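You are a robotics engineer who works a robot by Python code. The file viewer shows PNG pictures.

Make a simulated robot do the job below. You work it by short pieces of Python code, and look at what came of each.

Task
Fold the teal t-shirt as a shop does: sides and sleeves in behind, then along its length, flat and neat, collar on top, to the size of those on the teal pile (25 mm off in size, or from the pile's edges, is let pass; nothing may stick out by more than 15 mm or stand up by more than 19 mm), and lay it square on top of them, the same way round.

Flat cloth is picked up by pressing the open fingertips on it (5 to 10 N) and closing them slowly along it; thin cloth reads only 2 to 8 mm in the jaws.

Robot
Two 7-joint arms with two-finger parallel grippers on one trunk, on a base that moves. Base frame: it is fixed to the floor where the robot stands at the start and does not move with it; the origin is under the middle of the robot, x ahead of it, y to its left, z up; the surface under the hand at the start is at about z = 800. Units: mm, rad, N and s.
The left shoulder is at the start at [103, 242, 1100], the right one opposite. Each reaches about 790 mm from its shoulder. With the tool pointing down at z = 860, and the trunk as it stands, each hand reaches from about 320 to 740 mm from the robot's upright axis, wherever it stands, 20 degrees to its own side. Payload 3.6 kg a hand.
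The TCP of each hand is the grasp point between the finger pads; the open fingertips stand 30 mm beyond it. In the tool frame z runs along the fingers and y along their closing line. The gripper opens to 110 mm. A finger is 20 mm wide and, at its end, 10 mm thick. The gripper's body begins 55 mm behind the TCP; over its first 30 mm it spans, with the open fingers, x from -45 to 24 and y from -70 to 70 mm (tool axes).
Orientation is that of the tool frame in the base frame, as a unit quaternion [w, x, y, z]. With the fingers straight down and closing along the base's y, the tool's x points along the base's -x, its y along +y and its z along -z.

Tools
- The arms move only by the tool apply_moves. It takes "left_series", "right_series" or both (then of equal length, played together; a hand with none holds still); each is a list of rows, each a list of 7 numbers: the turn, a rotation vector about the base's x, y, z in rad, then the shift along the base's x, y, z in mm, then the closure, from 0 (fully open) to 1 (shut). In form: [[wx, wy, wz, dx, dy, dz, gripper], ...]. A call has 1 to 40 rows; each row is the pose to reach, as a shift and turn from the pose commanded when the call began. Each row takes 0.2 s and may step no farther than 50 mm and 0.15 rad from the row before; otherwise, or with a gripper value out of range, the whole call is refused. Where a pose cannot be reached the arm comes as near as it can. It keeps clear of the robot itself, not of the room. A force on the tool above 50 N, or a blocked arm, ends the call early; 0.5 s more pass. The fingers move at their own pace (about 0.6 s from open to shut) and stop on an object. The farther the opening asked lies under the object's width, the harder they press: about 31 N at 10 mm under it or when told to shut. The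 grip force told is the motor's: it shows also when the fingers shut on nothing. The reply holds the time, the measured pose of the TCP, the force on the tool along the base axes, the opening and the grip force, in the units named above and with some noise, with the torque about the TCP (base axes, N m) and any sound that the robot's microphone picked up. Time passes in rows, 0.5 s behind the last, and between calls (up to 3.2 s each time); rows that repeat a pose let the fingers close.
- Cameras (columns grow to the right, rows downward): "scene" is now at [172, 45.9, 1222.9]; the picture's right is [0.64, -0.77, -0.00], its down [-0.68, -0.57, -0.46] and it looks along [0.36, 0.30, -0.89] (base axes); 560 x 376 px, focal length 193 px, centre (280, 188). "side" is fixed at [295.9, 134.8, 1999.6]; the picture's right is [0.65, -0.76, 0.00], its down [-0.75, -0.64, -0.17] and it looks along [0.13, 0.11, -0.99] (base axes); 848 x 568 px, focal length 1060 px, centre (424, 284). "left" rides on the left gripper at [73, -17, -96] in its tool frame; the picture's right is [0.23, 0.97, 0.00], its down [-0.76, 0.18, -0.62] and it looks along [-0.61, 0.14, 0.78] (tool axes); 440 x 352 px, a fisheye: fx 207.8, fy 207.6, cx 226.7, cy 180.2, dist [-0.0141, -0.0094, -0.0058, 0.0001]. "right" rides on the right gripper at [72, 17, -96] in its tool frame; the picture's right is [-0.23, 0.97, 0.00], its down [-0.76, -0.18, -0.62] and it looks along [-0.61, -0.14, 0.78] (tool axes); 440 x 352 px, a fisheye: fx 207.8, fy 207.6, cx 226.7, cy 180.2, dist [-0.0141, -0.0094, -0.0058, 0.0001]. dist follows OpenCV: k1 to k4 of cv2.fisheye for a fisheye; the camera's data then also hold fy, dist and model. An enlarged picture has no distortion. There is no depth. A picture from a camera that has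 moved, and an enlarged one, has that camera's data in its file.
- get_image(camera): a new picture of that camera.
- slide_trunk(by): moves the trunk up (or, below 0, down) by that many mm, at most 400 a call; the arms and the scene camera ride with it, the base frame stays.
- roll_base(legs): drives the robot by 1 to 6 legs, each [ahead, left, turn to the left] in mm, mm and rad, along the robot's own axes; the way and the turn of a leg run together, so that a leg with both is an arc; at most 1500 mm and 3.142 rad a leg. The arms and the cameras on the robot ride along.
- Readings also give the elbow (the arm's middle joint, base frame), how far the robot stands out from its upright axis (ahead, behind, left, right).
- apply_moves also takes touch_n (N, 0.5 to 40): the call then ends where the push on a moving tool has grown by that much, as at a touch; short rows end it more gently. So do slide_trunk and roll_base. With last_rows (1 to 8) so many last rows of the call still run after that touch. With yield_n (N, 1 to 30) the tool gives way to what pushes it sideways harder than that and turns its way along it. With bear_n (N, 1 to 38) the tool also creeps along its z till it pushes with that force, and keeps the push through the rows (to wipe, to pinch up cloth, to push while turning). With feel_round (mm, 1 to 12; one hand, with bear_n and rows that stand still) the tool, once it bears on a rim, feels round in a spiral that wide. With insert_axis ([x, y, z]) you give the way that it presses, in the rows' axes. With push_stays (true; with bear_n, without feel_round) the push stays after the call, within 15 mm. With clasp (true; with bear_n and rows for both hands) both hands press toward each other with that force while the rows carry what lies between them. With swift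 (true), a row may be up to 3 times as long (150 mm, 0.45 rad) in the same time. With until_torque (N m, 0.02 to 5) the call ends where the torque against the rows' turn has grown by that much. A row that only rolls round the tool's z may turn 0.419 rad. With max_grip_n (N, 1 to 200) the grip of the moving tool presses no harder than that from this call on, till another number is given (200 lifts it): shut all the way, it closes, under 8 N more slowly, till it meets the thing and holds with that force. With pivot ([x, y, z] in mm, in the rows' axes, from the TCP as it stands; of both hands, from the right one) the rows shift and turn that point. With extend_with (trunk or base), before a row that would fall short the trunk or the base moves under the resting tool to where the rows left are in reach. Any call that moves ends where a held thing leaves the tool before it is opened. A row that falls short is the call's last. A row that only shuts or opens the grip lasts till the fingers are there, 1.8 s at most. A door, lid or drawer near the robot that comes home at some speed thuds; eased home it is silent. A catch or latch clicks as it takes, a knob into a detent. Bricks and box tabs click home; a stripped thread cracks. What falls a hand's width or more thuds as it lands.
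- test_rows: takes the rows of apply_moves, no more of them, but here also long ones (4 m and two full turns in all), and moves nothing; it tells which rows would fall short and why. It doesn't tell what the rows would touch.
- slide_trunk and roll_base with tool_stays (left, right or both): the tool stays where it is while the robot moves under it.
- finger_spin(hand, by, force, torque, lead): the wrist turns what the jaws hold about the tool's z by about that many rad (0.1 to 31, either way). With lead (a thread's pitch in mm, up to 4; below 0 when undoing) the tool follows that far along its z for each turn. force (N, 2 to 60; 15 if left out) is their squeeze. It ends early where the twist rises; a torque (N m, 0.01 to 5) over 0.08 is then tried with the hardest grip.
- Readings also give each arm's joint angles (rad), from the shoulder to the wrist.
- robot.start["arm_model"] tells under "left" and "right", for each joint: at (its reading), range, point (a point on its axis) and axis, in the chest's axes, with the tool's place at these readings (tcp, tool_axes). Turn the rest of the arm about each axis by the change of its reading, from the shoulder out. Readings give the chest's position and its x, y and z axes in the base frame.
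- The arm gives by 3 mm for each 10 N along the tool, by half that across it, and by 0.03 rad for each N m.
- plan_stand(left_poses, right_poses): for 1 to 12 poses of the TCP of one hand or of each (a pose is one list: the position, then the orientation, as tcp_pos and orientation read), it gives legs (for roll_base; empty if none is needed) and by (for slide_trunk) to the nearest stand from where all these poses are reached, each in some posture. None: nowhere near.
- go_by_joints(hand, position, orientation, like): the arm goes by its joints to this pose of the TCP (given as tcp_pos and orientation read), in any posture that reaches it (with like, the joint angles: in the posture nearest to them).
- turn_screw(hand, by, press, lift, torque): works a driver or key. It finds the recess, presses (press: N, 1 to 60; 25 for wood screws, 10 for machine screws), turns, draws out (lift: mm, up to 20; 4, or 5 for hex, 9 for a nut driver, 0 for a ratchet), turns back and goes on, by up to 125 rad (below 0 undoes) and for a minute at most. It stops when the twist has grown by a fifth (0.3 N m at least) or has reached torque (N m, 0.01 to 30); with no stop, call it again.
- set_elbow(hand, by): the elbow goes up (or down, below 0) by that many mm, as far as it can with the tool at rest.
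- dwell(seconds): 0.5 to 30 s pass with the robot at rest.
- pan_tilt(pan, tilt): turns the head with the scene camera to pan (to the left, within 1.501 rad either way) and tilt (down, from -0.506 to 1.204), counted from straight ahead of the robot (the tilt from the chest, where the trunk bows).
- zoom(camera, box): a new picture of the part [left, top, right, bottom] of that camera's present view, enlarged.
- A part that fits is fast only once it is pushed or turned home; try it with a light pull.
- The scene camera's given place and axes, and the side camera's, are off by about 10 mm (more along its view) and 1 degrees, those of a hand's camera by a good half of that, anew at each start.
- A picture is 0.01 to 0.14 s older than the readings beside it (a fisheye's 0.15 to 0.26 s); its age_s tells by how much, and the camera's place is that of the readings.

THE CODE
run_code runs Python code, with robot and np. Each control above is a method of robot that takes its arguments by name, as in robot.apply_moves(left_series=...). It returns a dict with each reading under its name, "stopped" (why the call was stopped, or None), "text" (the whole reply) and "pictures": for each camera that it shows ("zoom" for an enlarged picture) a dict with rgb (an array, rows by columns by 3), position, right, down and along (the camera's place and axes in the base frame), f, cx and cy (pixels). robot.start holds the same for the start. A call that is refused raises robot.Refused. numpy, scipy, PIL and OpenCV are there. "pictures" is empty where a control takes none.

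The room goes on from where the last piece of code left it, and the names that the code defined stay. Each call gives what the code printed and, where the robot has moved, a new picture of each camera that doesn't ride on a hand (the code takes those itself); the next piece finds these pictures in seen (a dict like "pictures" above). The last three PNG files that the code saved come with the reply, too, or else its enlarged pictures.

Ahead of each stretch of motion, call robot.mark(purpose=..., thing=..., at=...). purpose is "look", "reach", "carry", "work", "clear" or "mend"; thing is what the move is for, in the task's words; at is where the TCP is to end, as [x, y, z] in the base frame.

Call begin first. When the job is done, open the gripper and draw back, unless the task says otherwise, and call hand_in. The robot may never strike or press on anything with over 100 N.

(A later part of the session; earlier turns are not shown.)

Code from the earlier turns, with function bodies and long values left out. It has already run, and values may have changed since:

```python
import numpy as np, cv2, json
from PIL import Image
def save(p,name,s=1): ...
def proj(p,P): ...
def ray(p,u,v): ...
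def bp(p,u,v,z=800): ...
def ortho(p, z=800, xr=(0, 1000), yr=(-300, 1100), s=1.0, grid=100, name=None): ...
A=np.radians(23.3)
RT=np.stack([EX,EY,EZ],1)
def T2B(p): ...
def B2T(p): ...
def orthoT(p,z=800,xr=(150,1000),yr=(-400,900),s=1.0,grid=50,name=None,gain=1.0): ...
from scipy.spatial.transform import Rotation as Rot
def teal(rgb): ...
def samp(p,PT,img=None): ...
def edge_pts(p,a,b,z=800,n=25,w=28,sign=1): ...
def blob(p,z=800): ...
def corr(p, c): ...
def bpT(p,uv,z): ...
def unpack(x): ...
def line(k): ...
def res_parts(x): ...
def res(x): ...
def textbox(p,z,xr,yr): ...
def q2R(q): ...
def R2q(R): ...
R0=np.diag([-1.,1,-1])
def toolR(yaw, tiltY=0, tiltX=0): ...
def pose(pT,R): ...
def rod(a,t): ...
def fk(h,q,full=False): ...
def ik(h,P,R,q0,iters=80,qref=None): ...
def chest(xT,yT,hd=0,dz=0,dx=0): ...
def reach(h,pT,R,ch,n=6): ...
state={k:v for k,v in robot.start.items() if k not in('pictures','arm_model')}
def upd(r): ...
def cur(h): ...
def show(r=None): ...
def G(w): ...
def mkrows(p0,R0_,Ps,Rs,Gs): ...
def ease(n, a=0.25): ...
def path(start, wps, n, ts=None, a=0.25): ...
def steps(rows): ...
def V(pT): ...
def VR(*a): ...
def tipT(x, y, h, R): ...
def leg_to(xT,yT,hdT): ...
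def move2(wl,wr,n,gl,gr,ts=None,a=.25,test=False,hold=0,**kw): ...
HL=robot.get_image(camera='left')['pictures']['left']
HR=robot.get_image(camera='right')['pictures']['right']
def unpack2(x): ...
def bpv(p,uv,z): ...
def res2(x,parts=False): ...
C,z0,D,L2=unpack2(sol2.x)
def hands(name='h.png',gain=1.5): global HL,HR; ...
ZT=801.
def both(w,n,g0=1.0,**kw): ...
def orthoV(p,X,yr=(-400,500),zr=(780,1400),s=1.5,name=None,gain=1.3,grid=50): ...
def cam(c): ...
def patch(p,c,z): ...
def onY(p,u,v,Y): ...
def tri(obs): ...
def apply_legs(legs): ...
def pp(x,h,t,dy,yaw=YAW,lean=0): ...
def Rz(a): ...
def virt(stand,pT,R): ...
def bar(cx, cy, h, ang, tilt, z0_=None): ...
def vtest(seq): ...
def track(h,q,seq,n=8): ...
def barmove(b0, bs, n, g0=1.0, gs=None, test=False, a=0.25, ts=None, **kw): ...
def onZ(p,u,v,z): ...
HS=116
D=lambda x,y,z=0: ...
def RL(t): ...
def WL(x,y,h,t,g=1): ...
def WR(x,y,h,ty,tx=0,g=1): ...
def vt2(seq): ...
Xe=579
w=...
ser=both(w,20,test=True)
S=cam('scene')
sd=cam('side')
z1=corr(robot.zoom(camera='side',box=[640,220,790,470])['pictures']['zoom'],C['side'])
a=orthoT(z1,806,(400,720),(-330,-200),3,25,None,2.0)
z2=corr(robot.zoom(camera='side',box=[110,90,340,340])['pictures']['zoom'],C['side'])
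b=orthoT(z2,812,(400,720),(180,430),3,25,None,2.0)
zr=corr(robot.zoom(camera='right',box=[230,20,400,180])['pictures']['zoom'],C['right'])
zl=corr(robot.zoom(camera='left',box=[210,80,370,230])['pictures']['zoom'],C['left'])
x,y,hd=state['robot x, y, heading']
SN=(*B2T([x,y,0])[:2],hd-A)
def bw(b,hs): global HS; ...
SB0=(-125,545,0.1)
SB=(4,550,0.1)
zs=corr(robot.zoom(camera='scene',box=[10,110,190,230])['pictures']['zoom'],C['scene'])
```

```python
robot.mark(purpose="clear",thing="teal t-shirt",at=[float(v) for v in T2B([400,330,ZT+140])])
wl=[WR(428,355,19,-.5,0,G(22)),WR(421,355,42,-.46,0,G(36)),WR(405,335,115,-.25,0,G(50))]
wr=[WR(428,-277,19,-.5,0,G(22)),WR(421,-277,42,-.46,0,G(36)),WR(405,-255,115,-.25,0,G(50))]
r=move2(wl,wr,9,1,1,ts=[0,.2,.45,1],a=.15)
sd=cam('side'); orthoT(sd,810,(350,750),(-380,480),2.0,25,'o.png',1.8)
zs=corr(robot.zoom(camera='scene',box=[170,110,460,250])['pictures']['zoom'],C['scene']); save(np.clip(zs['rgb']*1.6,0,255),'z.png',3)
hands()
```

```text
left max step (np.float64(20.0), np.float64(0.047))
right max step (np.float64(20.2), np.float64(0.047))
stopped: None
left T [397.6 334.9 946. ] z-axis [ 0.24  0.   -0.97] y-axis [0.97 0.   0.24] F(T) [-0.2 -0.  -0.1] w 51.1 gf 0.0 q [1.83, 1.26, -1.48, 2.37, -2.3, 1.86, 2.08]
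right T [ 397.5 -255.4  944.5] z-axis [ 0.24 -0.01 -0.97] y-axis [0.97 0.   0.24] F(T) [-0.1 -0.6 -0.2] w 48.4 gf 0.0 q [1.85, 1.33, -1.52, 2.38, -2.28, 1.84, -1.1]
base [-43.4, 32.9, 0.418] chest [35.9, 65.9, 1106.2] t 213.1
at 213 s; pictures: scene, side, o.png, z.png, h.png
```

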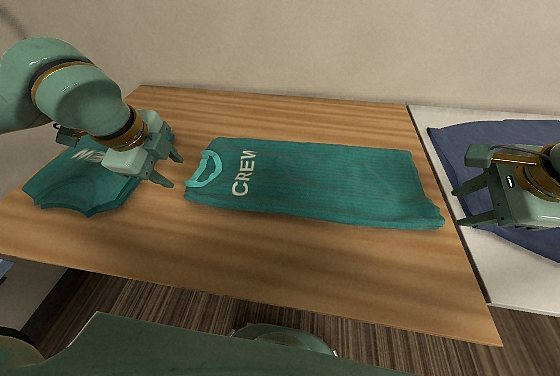

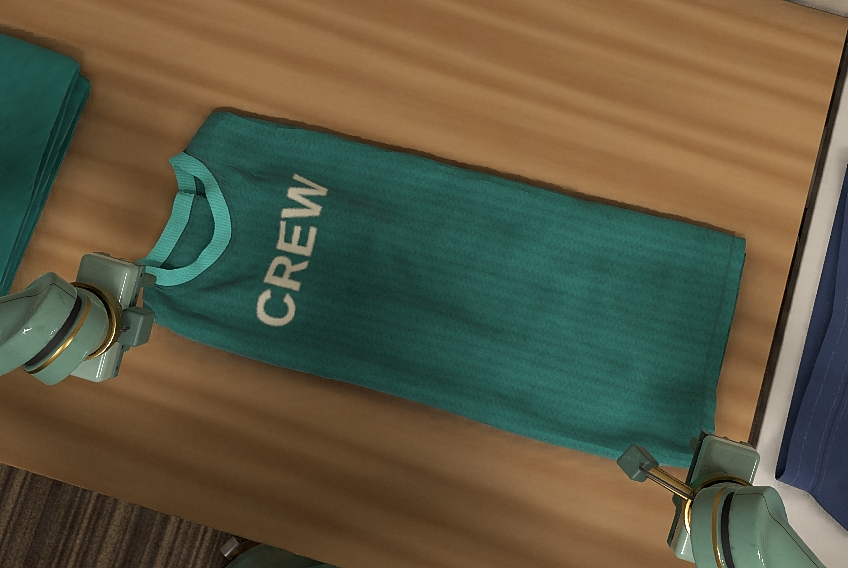

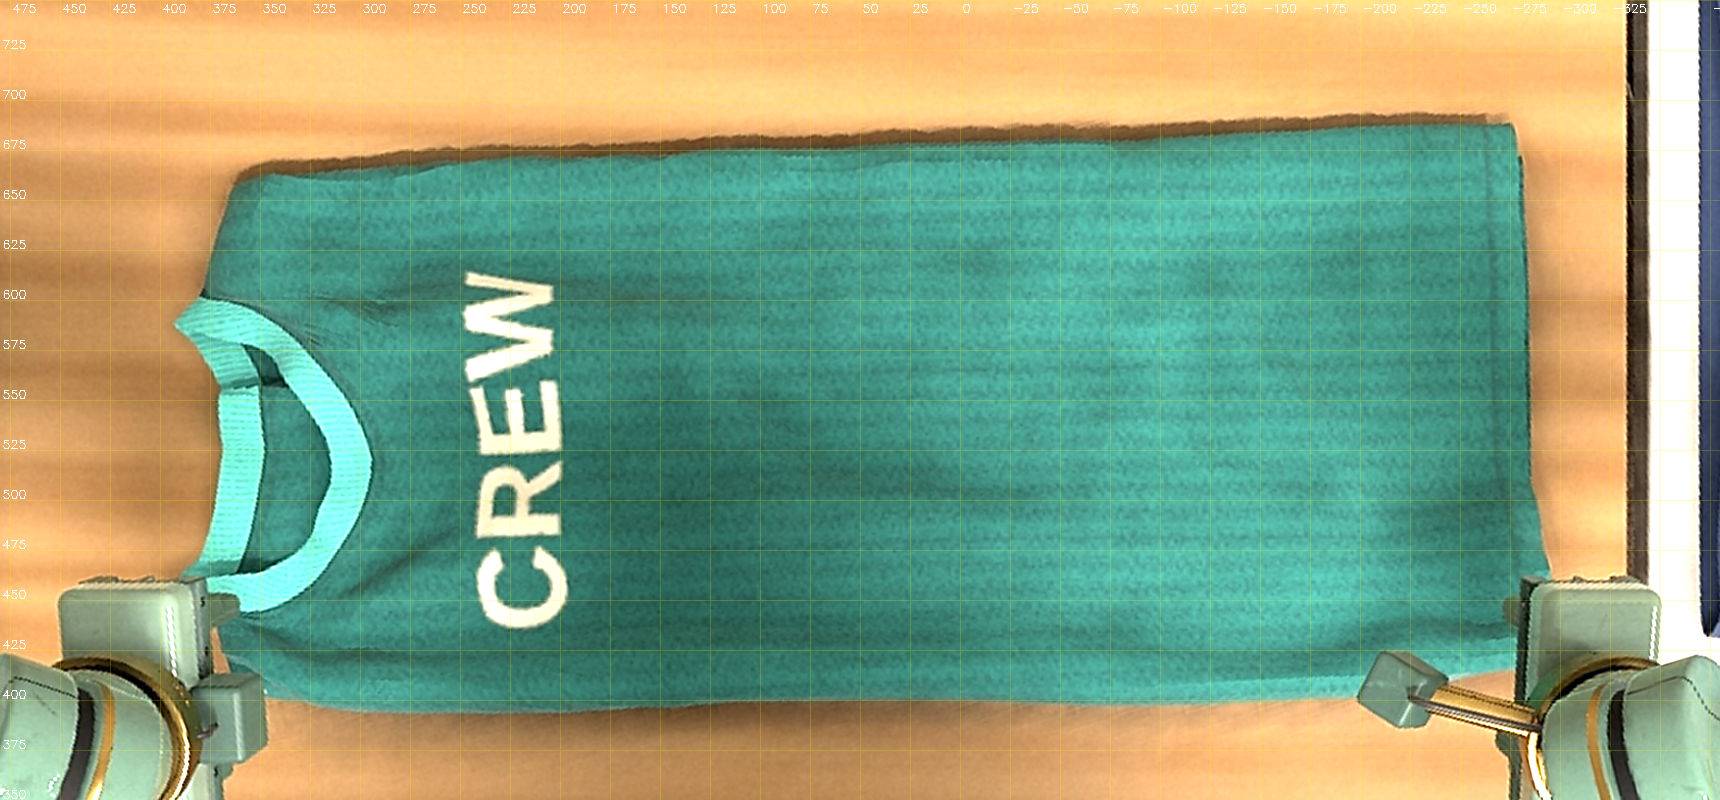

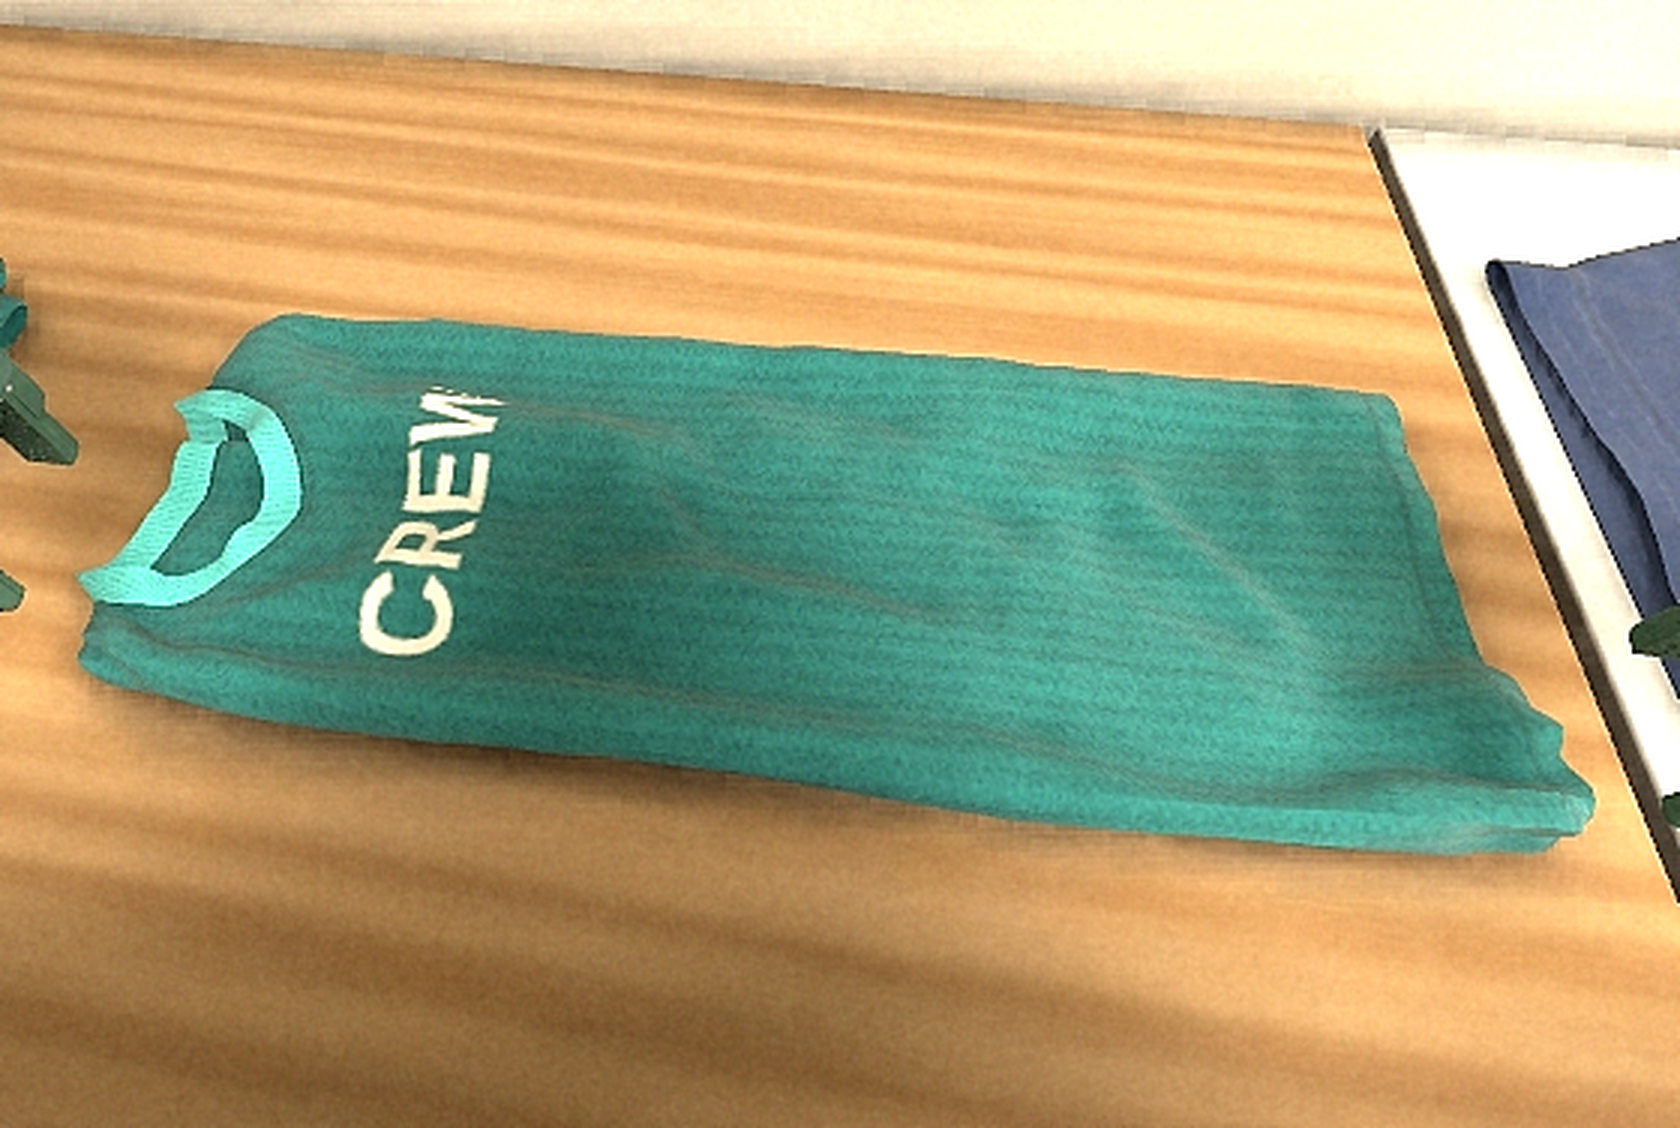

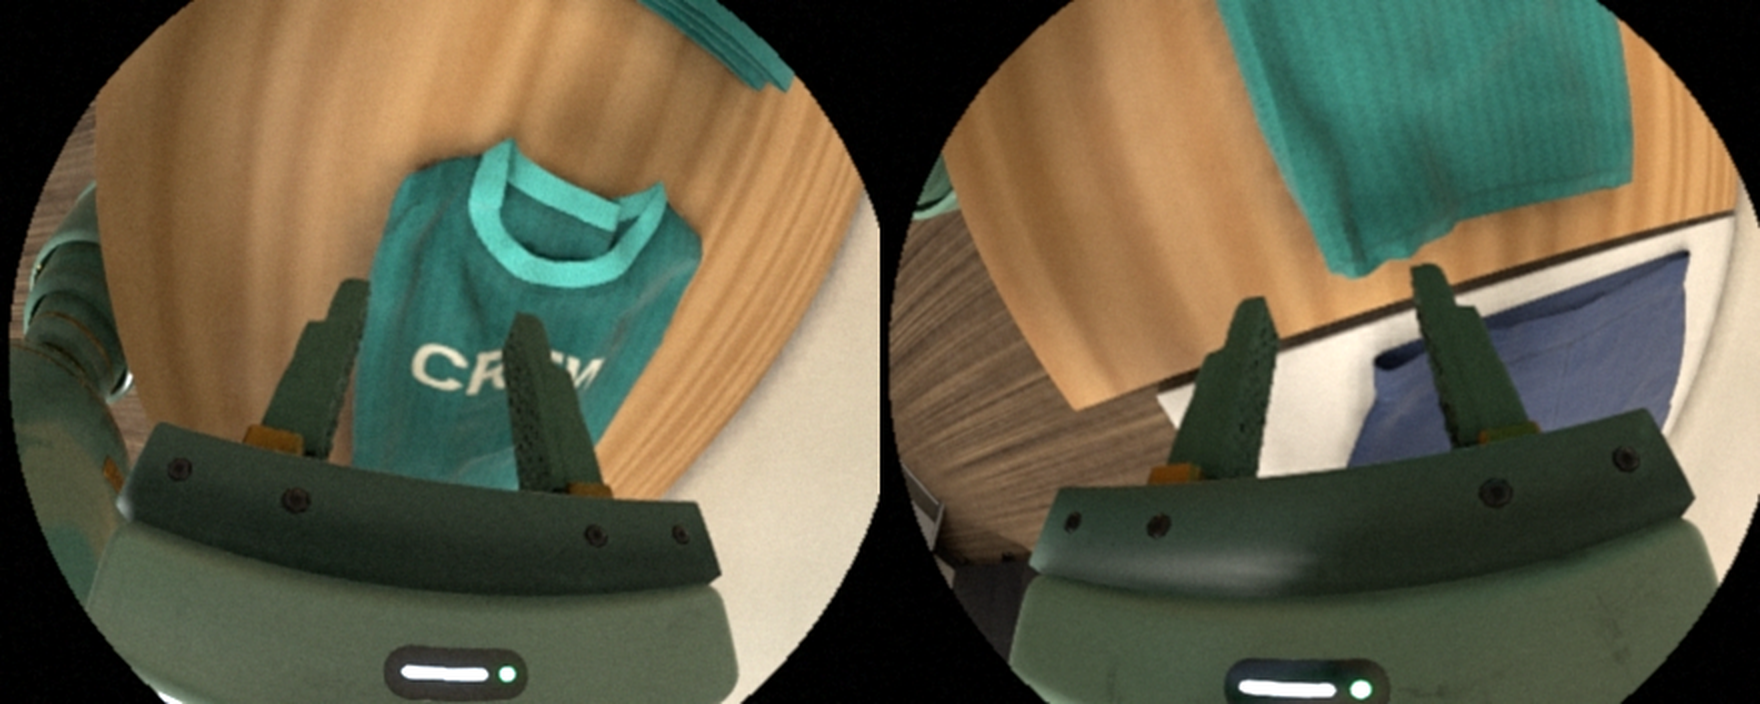

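```python
HS=76; SC=(0,150,-0.42); CX,CY,CA=541,36,0.025
seq=[(SC,*bw((CX,CY,100,CA,0),HS)),(SC,*bw((CX,CY,0,CA,0),HS)),(SC,*bw((CX,CY,200,CA,0),HS)),(SC,*bw((CX,CY,400,CA,0),HS)),(SC,*bw((420,20,400,1.05,-.1),HS))]
t=vt2(seq); print(t)
if 'every row' in t:
    robot.mark(purpose="reach",thing="teal t-shirt, cross fold",at=[float(v) for v in T2B([CX+HS,CY,ZT+31])])
    r=robot.roll_base(legs=[leg_to(*SC)]); show(r)
    l1,r1=bar(CX,CY,110,CA,0); l2,r2=bar(CX,CY,45,CA,0)
    ser=move2([(l1[0]+[0,25,0],l1[1],G(60)),(l2[0],l2[1],G(60))],[(r1[0]+[-25,-25,0],r1[1],G(60)),(r2[0],r2[1],G(60))],16,G(50),G(50),ts=[0,.78,1],test=True)
```

```text
every row is in reach
stopped: None
left T [505.  238.4 946.1] z-axis [ 0.22 -0.1  -0.97] y-axis [ 0.88 -0.4   0.24] F(T) [0.1 0.4 0.6] w 51.1 gf 0.1 q [1.82, 1.26, -1.48, 2.37, -2.3, 1.86, 2.08]
right T [ 262.8 -299.8  944.8] z-axis [ 0.22 -0.1  -0.97] y-axis [ 0.88 -0.4   0.24] F(T) [-0.4 -0.5 -0.2] w 48.4 gf 0.0 q [1.85, 1.33, -1.52, 2.38, -2.28, 1.84, -1.09]
base [-57.5, 138.1, -0.008] chest [26.4, 135.7, 1106.5] t 214.8
left max step (np.float64(26.7), np.float64(0.112))
right max step (np.float64(45.6), np.float64(0.112))
every row is in reach
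at 215 s; pictures: scene, side
```

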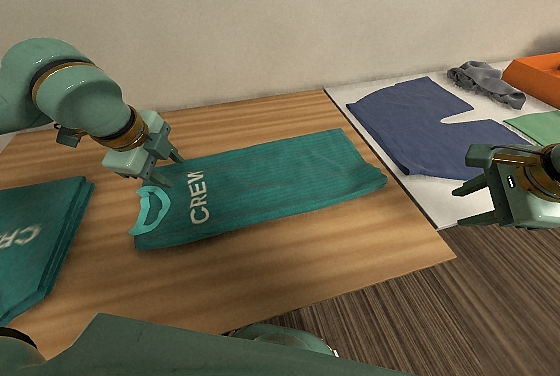

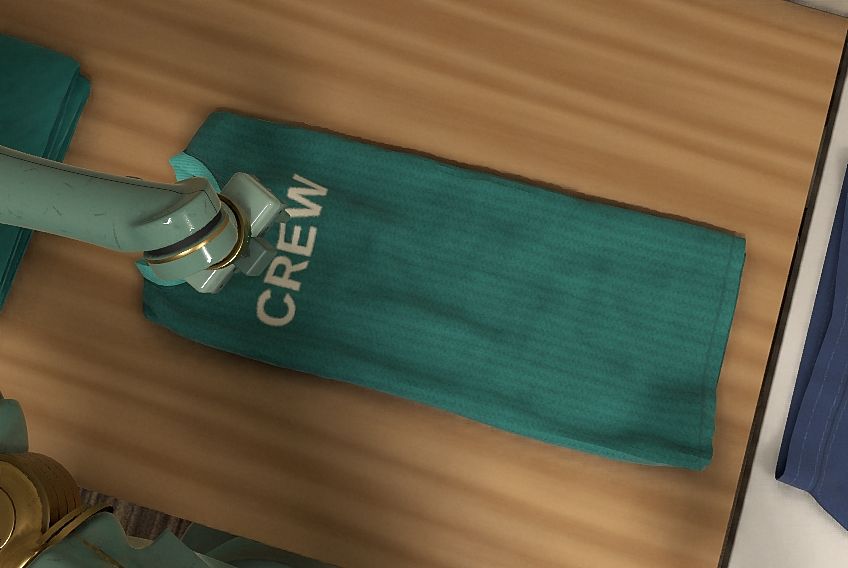

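```python
LEAN=(0.08,-0.11)
def bar(cx,cy,h,ang,tilt,z0_=None):
    out=[]
    for sg,lam in zip((1,-1),LEAN):
        R=RT@Rz(ang)@Rot.from_rotvec([tilt,0,0]).as_matrix()@Rot.from_rotvec([0,lam,0]).as_matrix()@Rz(-np.pi)@R0
        d=np.array([np.cos(ang),np.sin(ang)])*HS*sg
        out.append((tipT(cx+d[0],cy+d[1],h,R),R))
    return tuple(out)
l1,r1=bar(CX,CY,110,CA,0); l2,r2=bar(CX,CY,40,CA,0)
ser=move2([(l1[0]+[0,25,0],l1[1],G(60)),(l2[0],l2[1],G(60))],[(r1[0]+[-25,-25,0],r1[1],G(60)),(r2[0],r2[1],G(60))],17,G(50),G(50),ts=[0,.78,1],test=True)
if 'every row' in robot.test_rows(**ser)['text']:
    r=robot.apply_moves(**ser); show(r)
hands()
hl=corr(HL,C['left']); hr=corr(HR,C['right'])
a=orthoT(hl,812,(360,720),(-120,200),2.2,25,None,1.7); b=orthoT(hr,812,(360,720),(-120,200),2.2,25,None,1.7)
Image.fromarray(np.hstack([a,b])).save('o.png')
```

```text
left max step (np.float64(25.0), np.float64(0.106))
right max step (np.float64(42.2), np.float64(0.105))
every row is in reach
stopped: None
left T [619.7  38.3 869.8] z-axis [-0.08 -0.   -1.  ] y-axis [ 0.03 -1.   -0.  ] F(T) [ 0.1 -0.   0.6] w 60.1 gf 0.0 q [1.78, 0.4, -1.68, 1.19, -2.03, 1.79, 0.66]
right T [462.6  34.8 870.5] z-axis [ 0.11  0.   -0.99] y-axis [ 0.03 -1.    0.  ] F(T) [-0.  -0.3  0. ] w 60.5 gf 0.0 q [1.62, 0.0, -1.5, 1.56, -2.48, 1.93, 0.46]
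base [-57.5, 138.1, -0.008] chest [27.2, 136.2, 1105.6] t 218.7
at 219 s; pictures: scene, side, h.png, o.png
```

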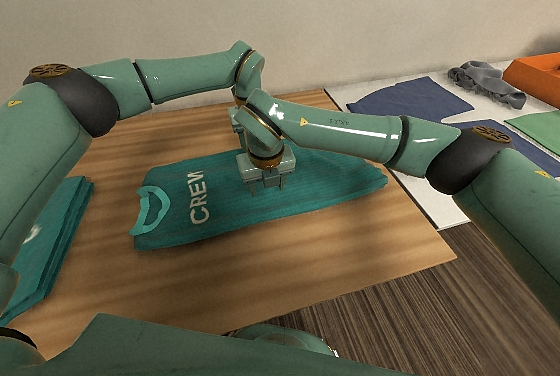

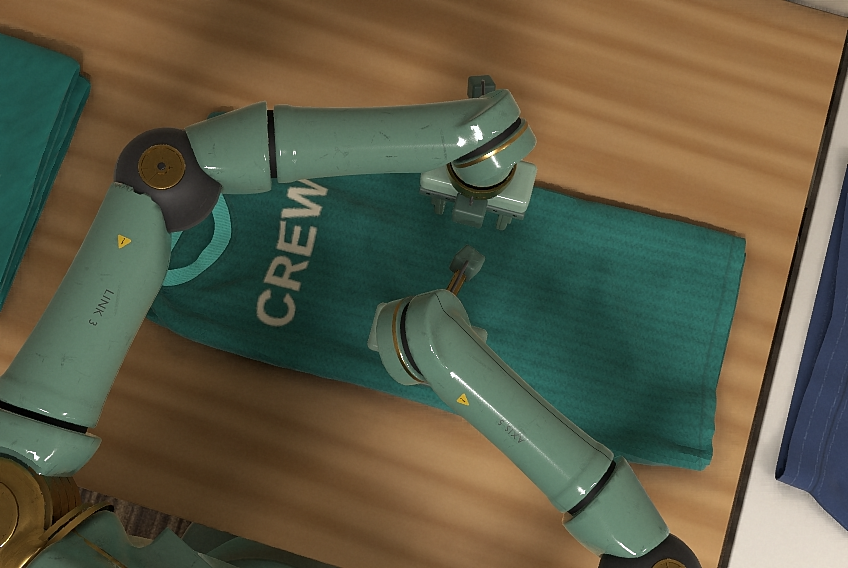

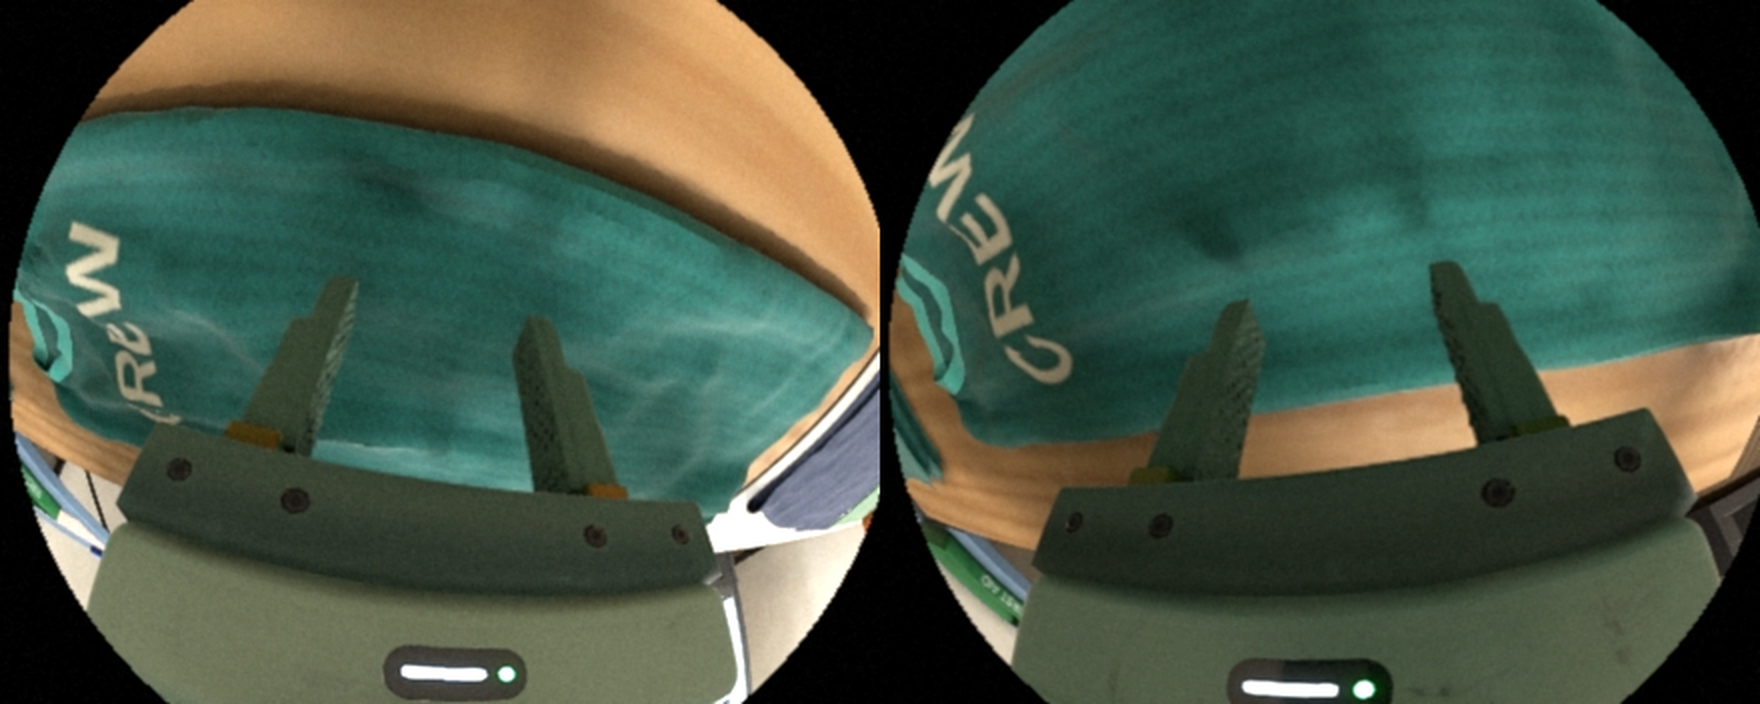

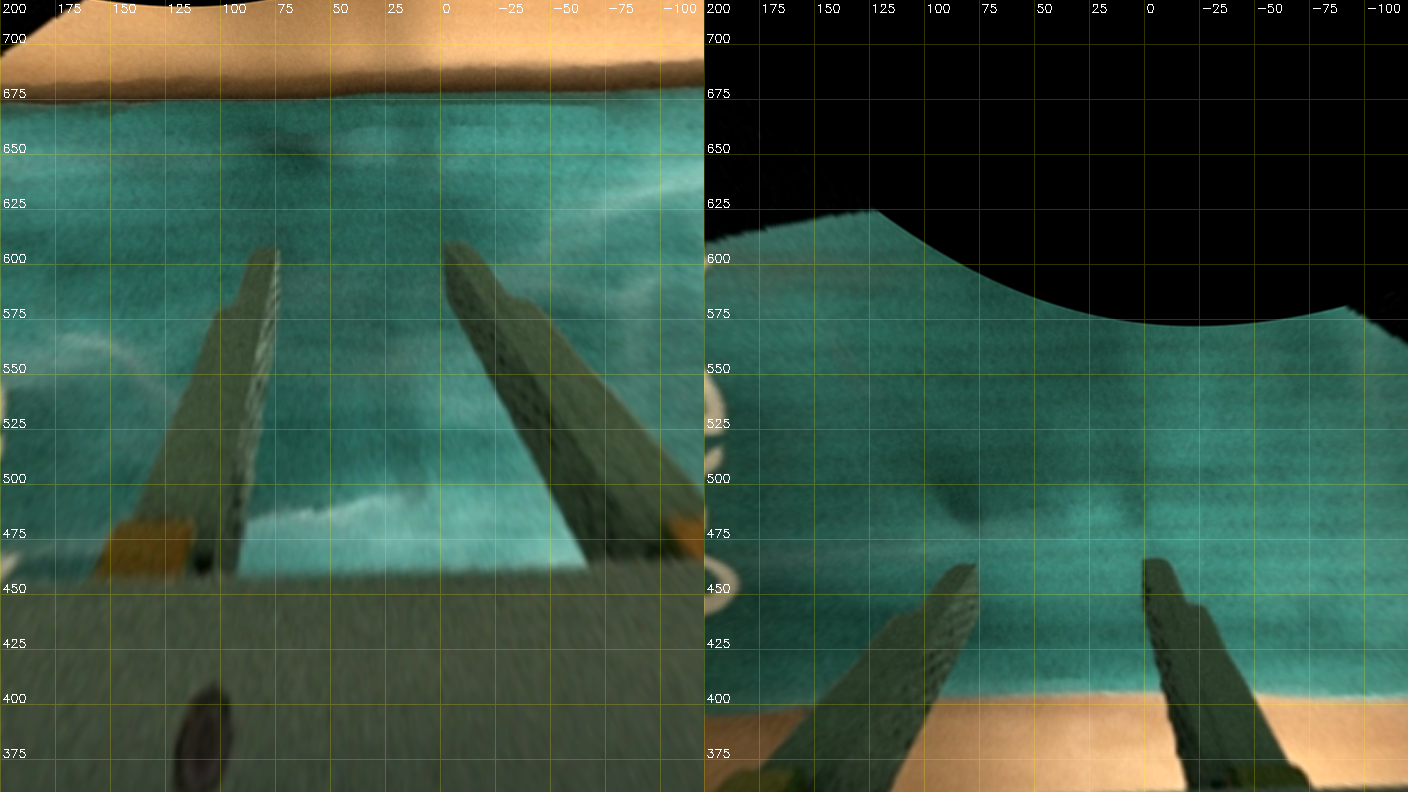

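```python
CX=539.5
r=barmove((541,CY,40,CA,0),[(CX,CY,7,CA,0)],4,g0=G(62))
rows=[[0,0,0,0,0,0,G(x)] for x in (62,62,62,62,55,48,41,34,27,20,12,0,0,0)]
r=robot.apply_moves(left_series=rows,right_series=rows,bear_n=8); show(r)
hands()
```

```text
left max step (np.float64(10.0), np.float64(0.004))
right max step (np.float64(10.0), np.float64(0.007))
every row is in reach
stopped: None
left T [617.7  37.7 838.7] z-axis [-0.08 -0.   -1.  ] y-axis [ 0.03 -1.   -0.  ] F(T) [-0.4  0.2  0.2] w 63.2 gf 0.1 q [1.72, 0.4, -1.68, 1.19, -2.05, 1.73, 0.7]
right T [459.9  33.8 838.4] z-axis [ 0.11  0.   -0.99] y-axis [ 0.02 -1.    0.  ] F(T) [-0.  -0.3 -0.2] w 60.5 gf 0.0 q [1.56, 0.01, -1.53, 1.55, -2.51, 1.88, 0.49]
base [-57.5, 138.1, -0.008] chest [27.2, 136.2, 1105.6] t 219.9
stopped: None
left T [616.7  37.5 831. ] z-axis [-0.08 -0.01 -1.  ] y-axis [ 0.03 -1.    0.  ] F(T) [ 0.5 -1.   8.1] w 7.0 gf 11.9 q [1.7, 0.39, -1.68, 1.18, -2.05, 1.71, 0.7]
right T [460.8  33.7 833.5] z-axis [ 0.11  0.   -0.99] y-axis [ 0.02 -1.    0.  ] F(T) [-0.6 -1.1  7.5] w 7.0 gf 15.5 q [1.55, 0.01, -1.54, 1.53, -2.52, 1.87, 0.5]
base [-57.5, 138.1, -0.008] chest [26.1, 135.9, 1105.7] t 228.6
at 229 s; pictures: scene, side, h.png
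```

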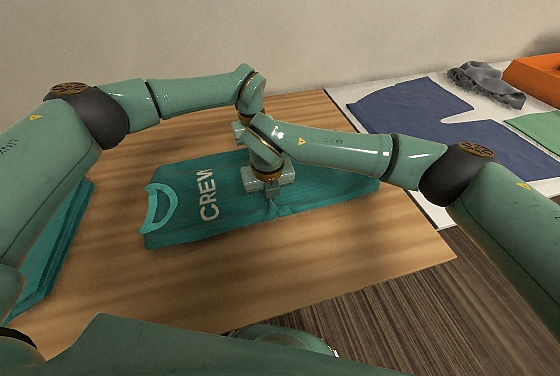

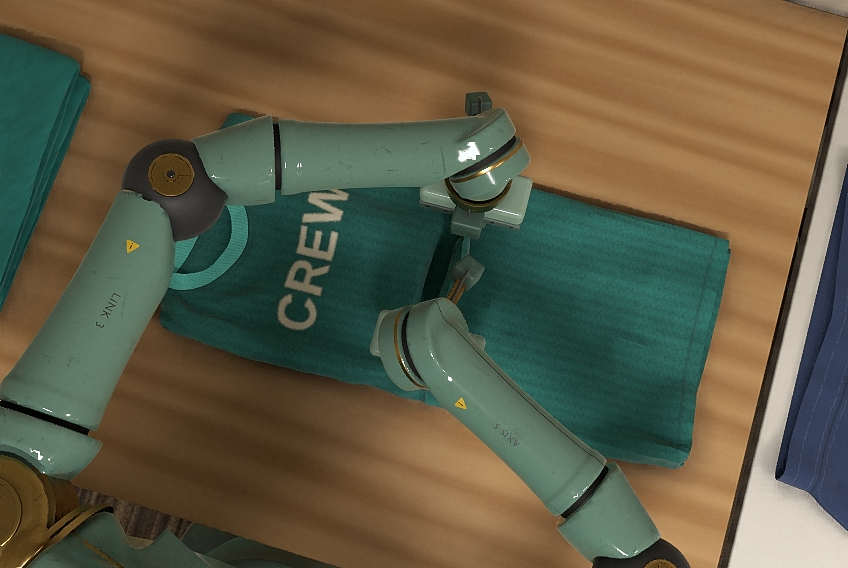

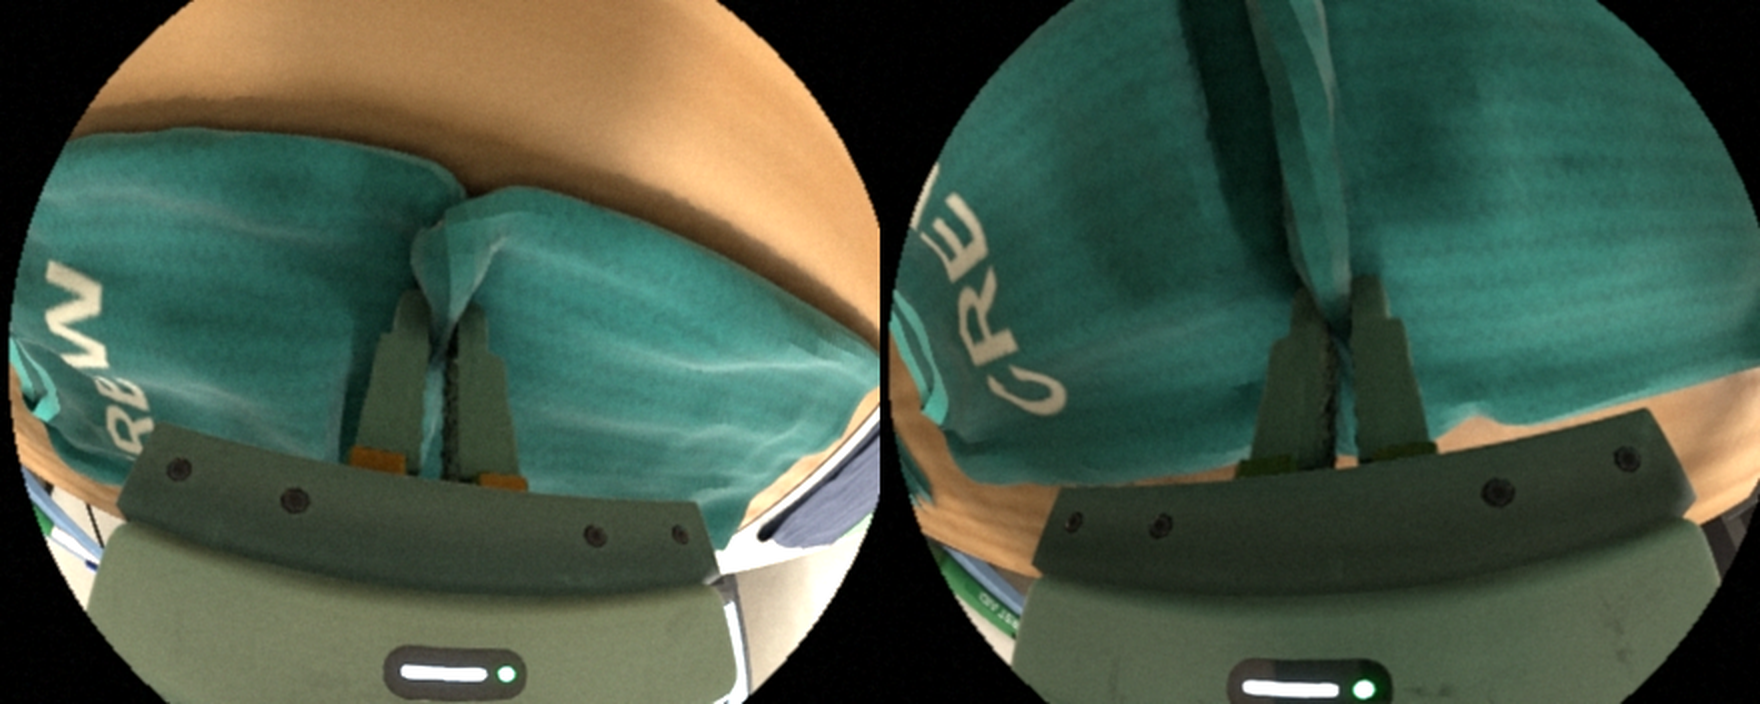

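```python
robot.mark(purpose="work",thing="teal t-shirt, fold along its length",at=[float(v) for v in T2B([CX+HS,CY,ZT+430])])
r=barmove((CX,CY,1,CA,0),[(CX,CY,190,CA,0)],10)
hands()
zs=corr(robot.zoom(camera='scene',box=[150,90,400,270])['pictures']['zoom'],C['scene']); save(np.clip(zs['rgb']*1.6,0,255),'z.png',2.5)
```

```text
left max step (np.float64(23.0), np.float64(0.006))
right max step (np.float64(23.0), np.float64(0.008))
every row is in reach
stopped: None
left T [ 618.8   38.6 1016.6] z-axis [-0.09 -0.   -1.  ] y-axis [ 0.02 -1.   -0.  ] F(T) [-0.2  0.3 -0.4] w 7.0 gf 10.7 q [2.07, 0.38, -1.71, 1.14, -1.95, 2.06, 0.5]
right T [ 460.6   34.7 1016.2] z-axis [ 0.11  0.01 -0.99] y-axis [ 0.03 -1.   -0.  ] F(T) [-0.1 -0.2 -0.6] w 7.0 gf 15.0 q [1.92, -0.01, -1.37, 1.52, -2.3, 2.14, 0.35]
base [-57.5, 138.1, -0.008] chest [27.2, 136.3, 1105.7] t 231.2
at 232 s; pictures: scene, side, h.png, z.png
```

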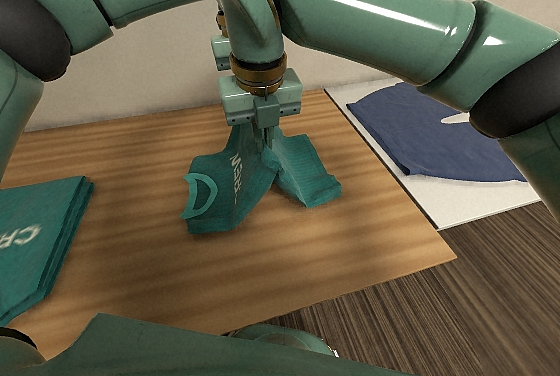

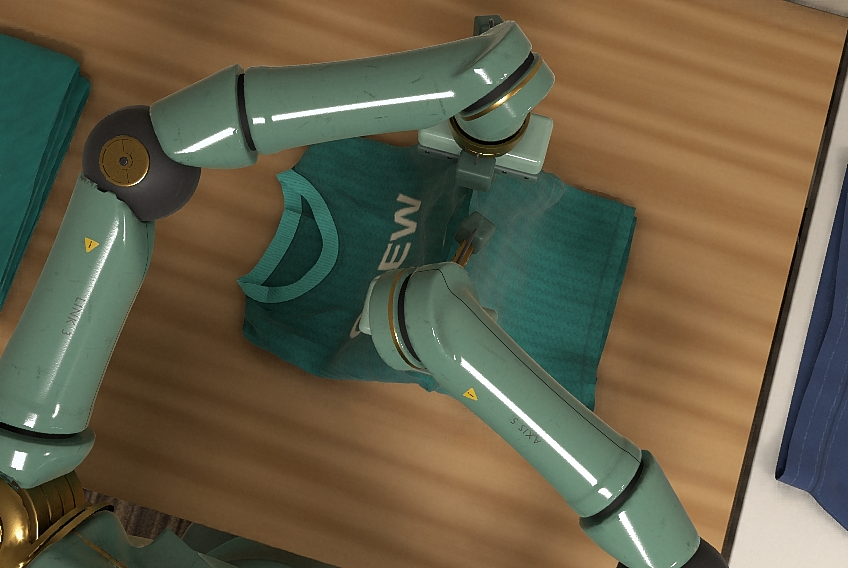

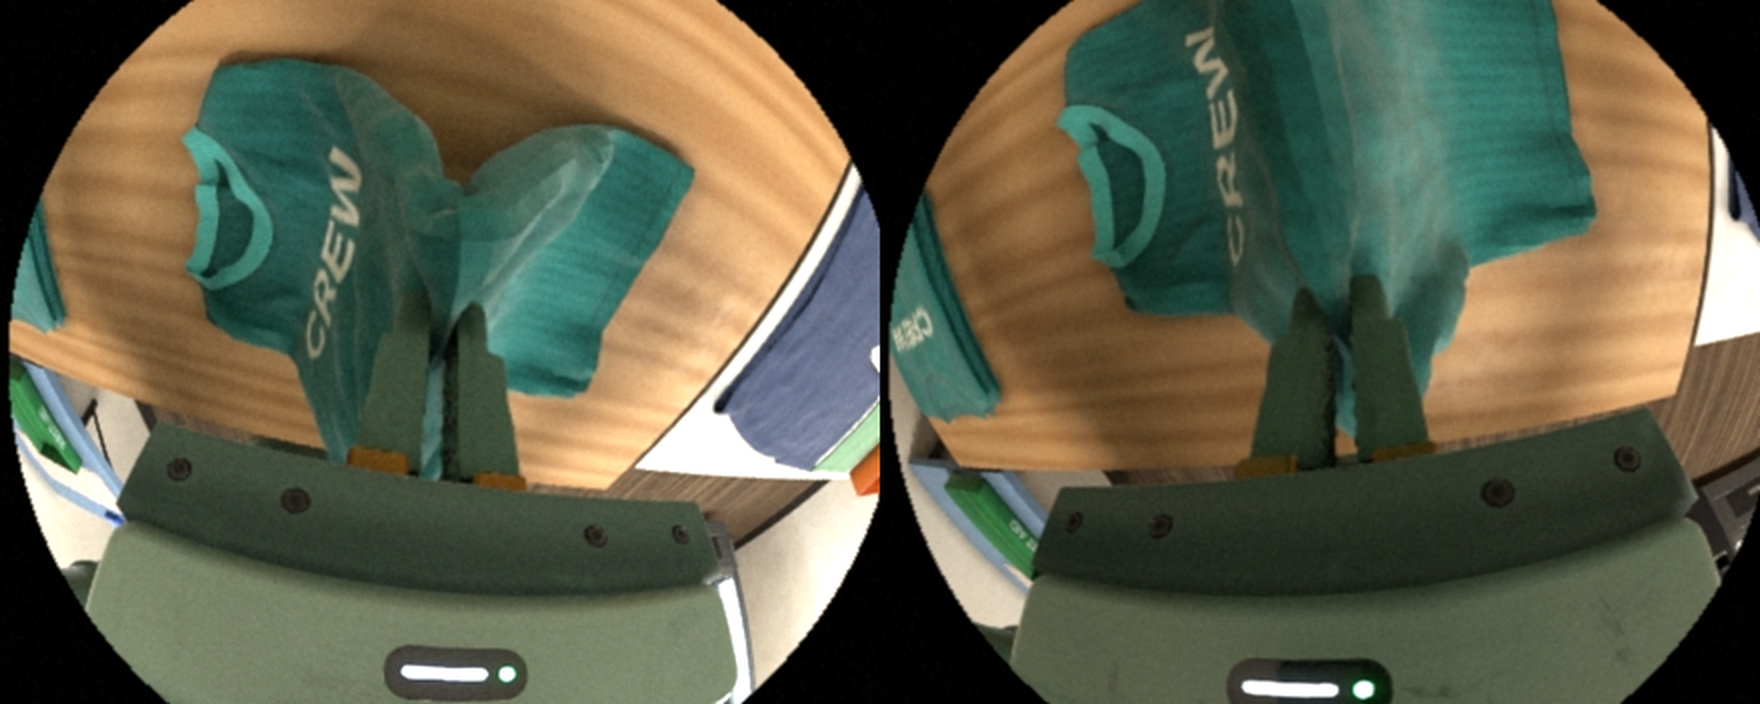

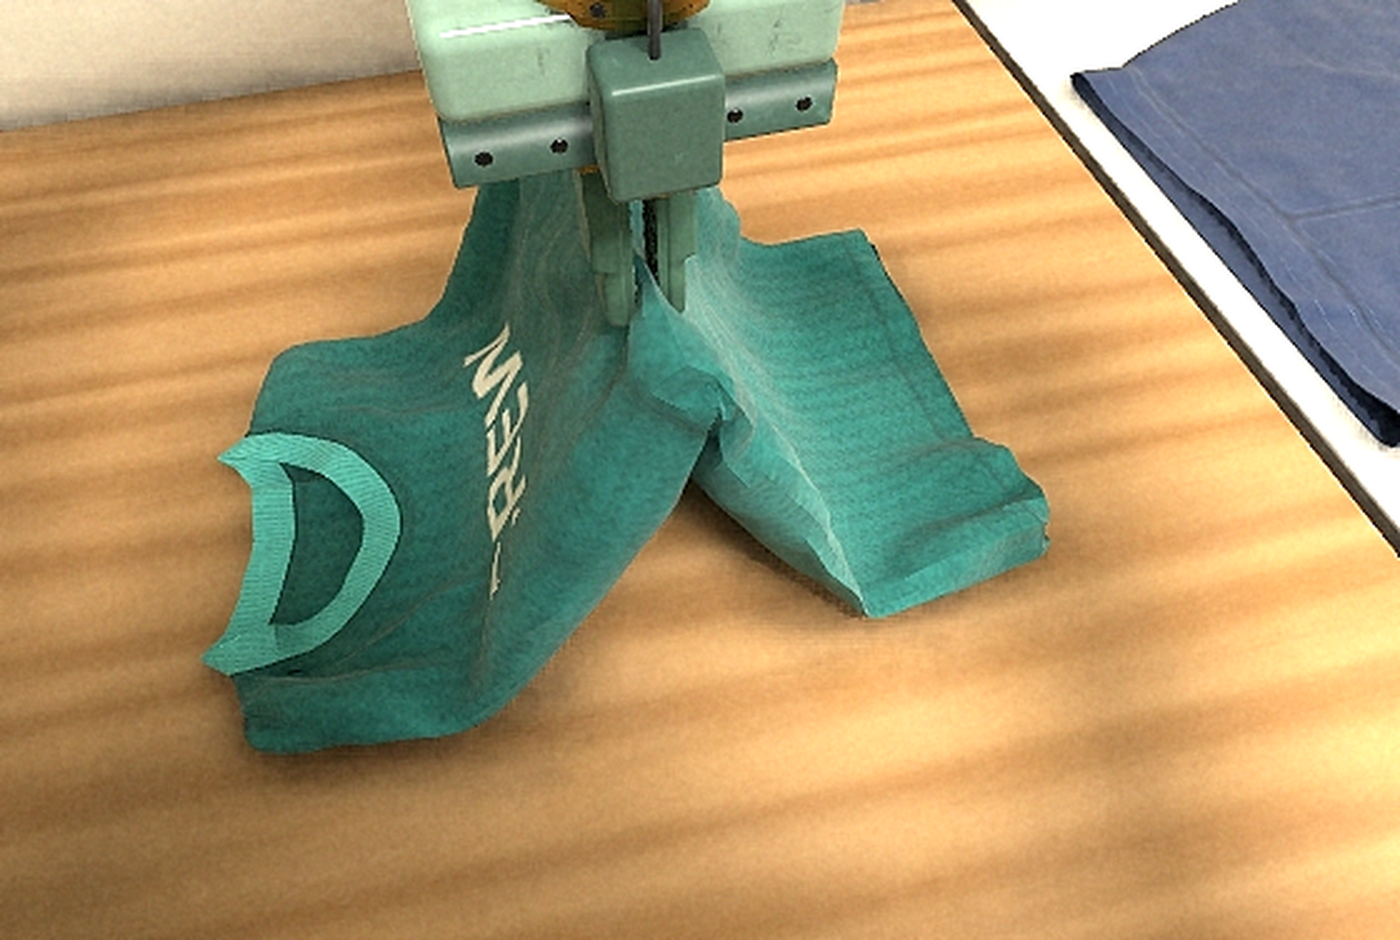

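```python
robot.mark(purpose="carry",thing="teal t-shirt, to the teal pile",at=[float(v) for v in T2B([650,662,ZT+68])])
r=barmove((CX,CY,190,CA,0),[(CX-3,CY,345,CA+.02,0),(505,42,392,.3,-.03),(410,60,395,1.05,-.15)],24,ts=[0,.3,.5,1],a=.2)
hands()
S=cam('scene'); save(np.clip(S['rgb']*1.4,0,255),'z.png',2.5)
```

```text
left max step (np.float64(26.5), np.float64(0.08))
right max step (np.float64(26.5), np.float64(0.08))
every row is in reach
stopped: None
left T [ 444.6  130.  1225.8] z-axis [ 0.09 -0.14 -0.99] y-axis [ 0.86 -0.5   0.15] F(T) [ 0.1 -0.  -0.6] w 6.6 gf 10.5 q [2.46, 0.68, -1.33, 1.77, -1.96, 2.48, 1.77]
right T [ 366.7   -7.1 1225.6] z-axis [ 0.18  0.03 -0.98] y-axis [ 0.86 -0.49  0.15] F(T) [-0.4 -0.2 -0.7] w 7.0 gf 15.0 q [2.44, 0.2, -1.28, 1.57, -1.91, 2.31, -0.78]
base [-57.5, 138.1, -0.008] chest [26.6, 136.3, 1106.5] t 237.4
at 238 s; pictures: scene, side, h.png, z.png
```

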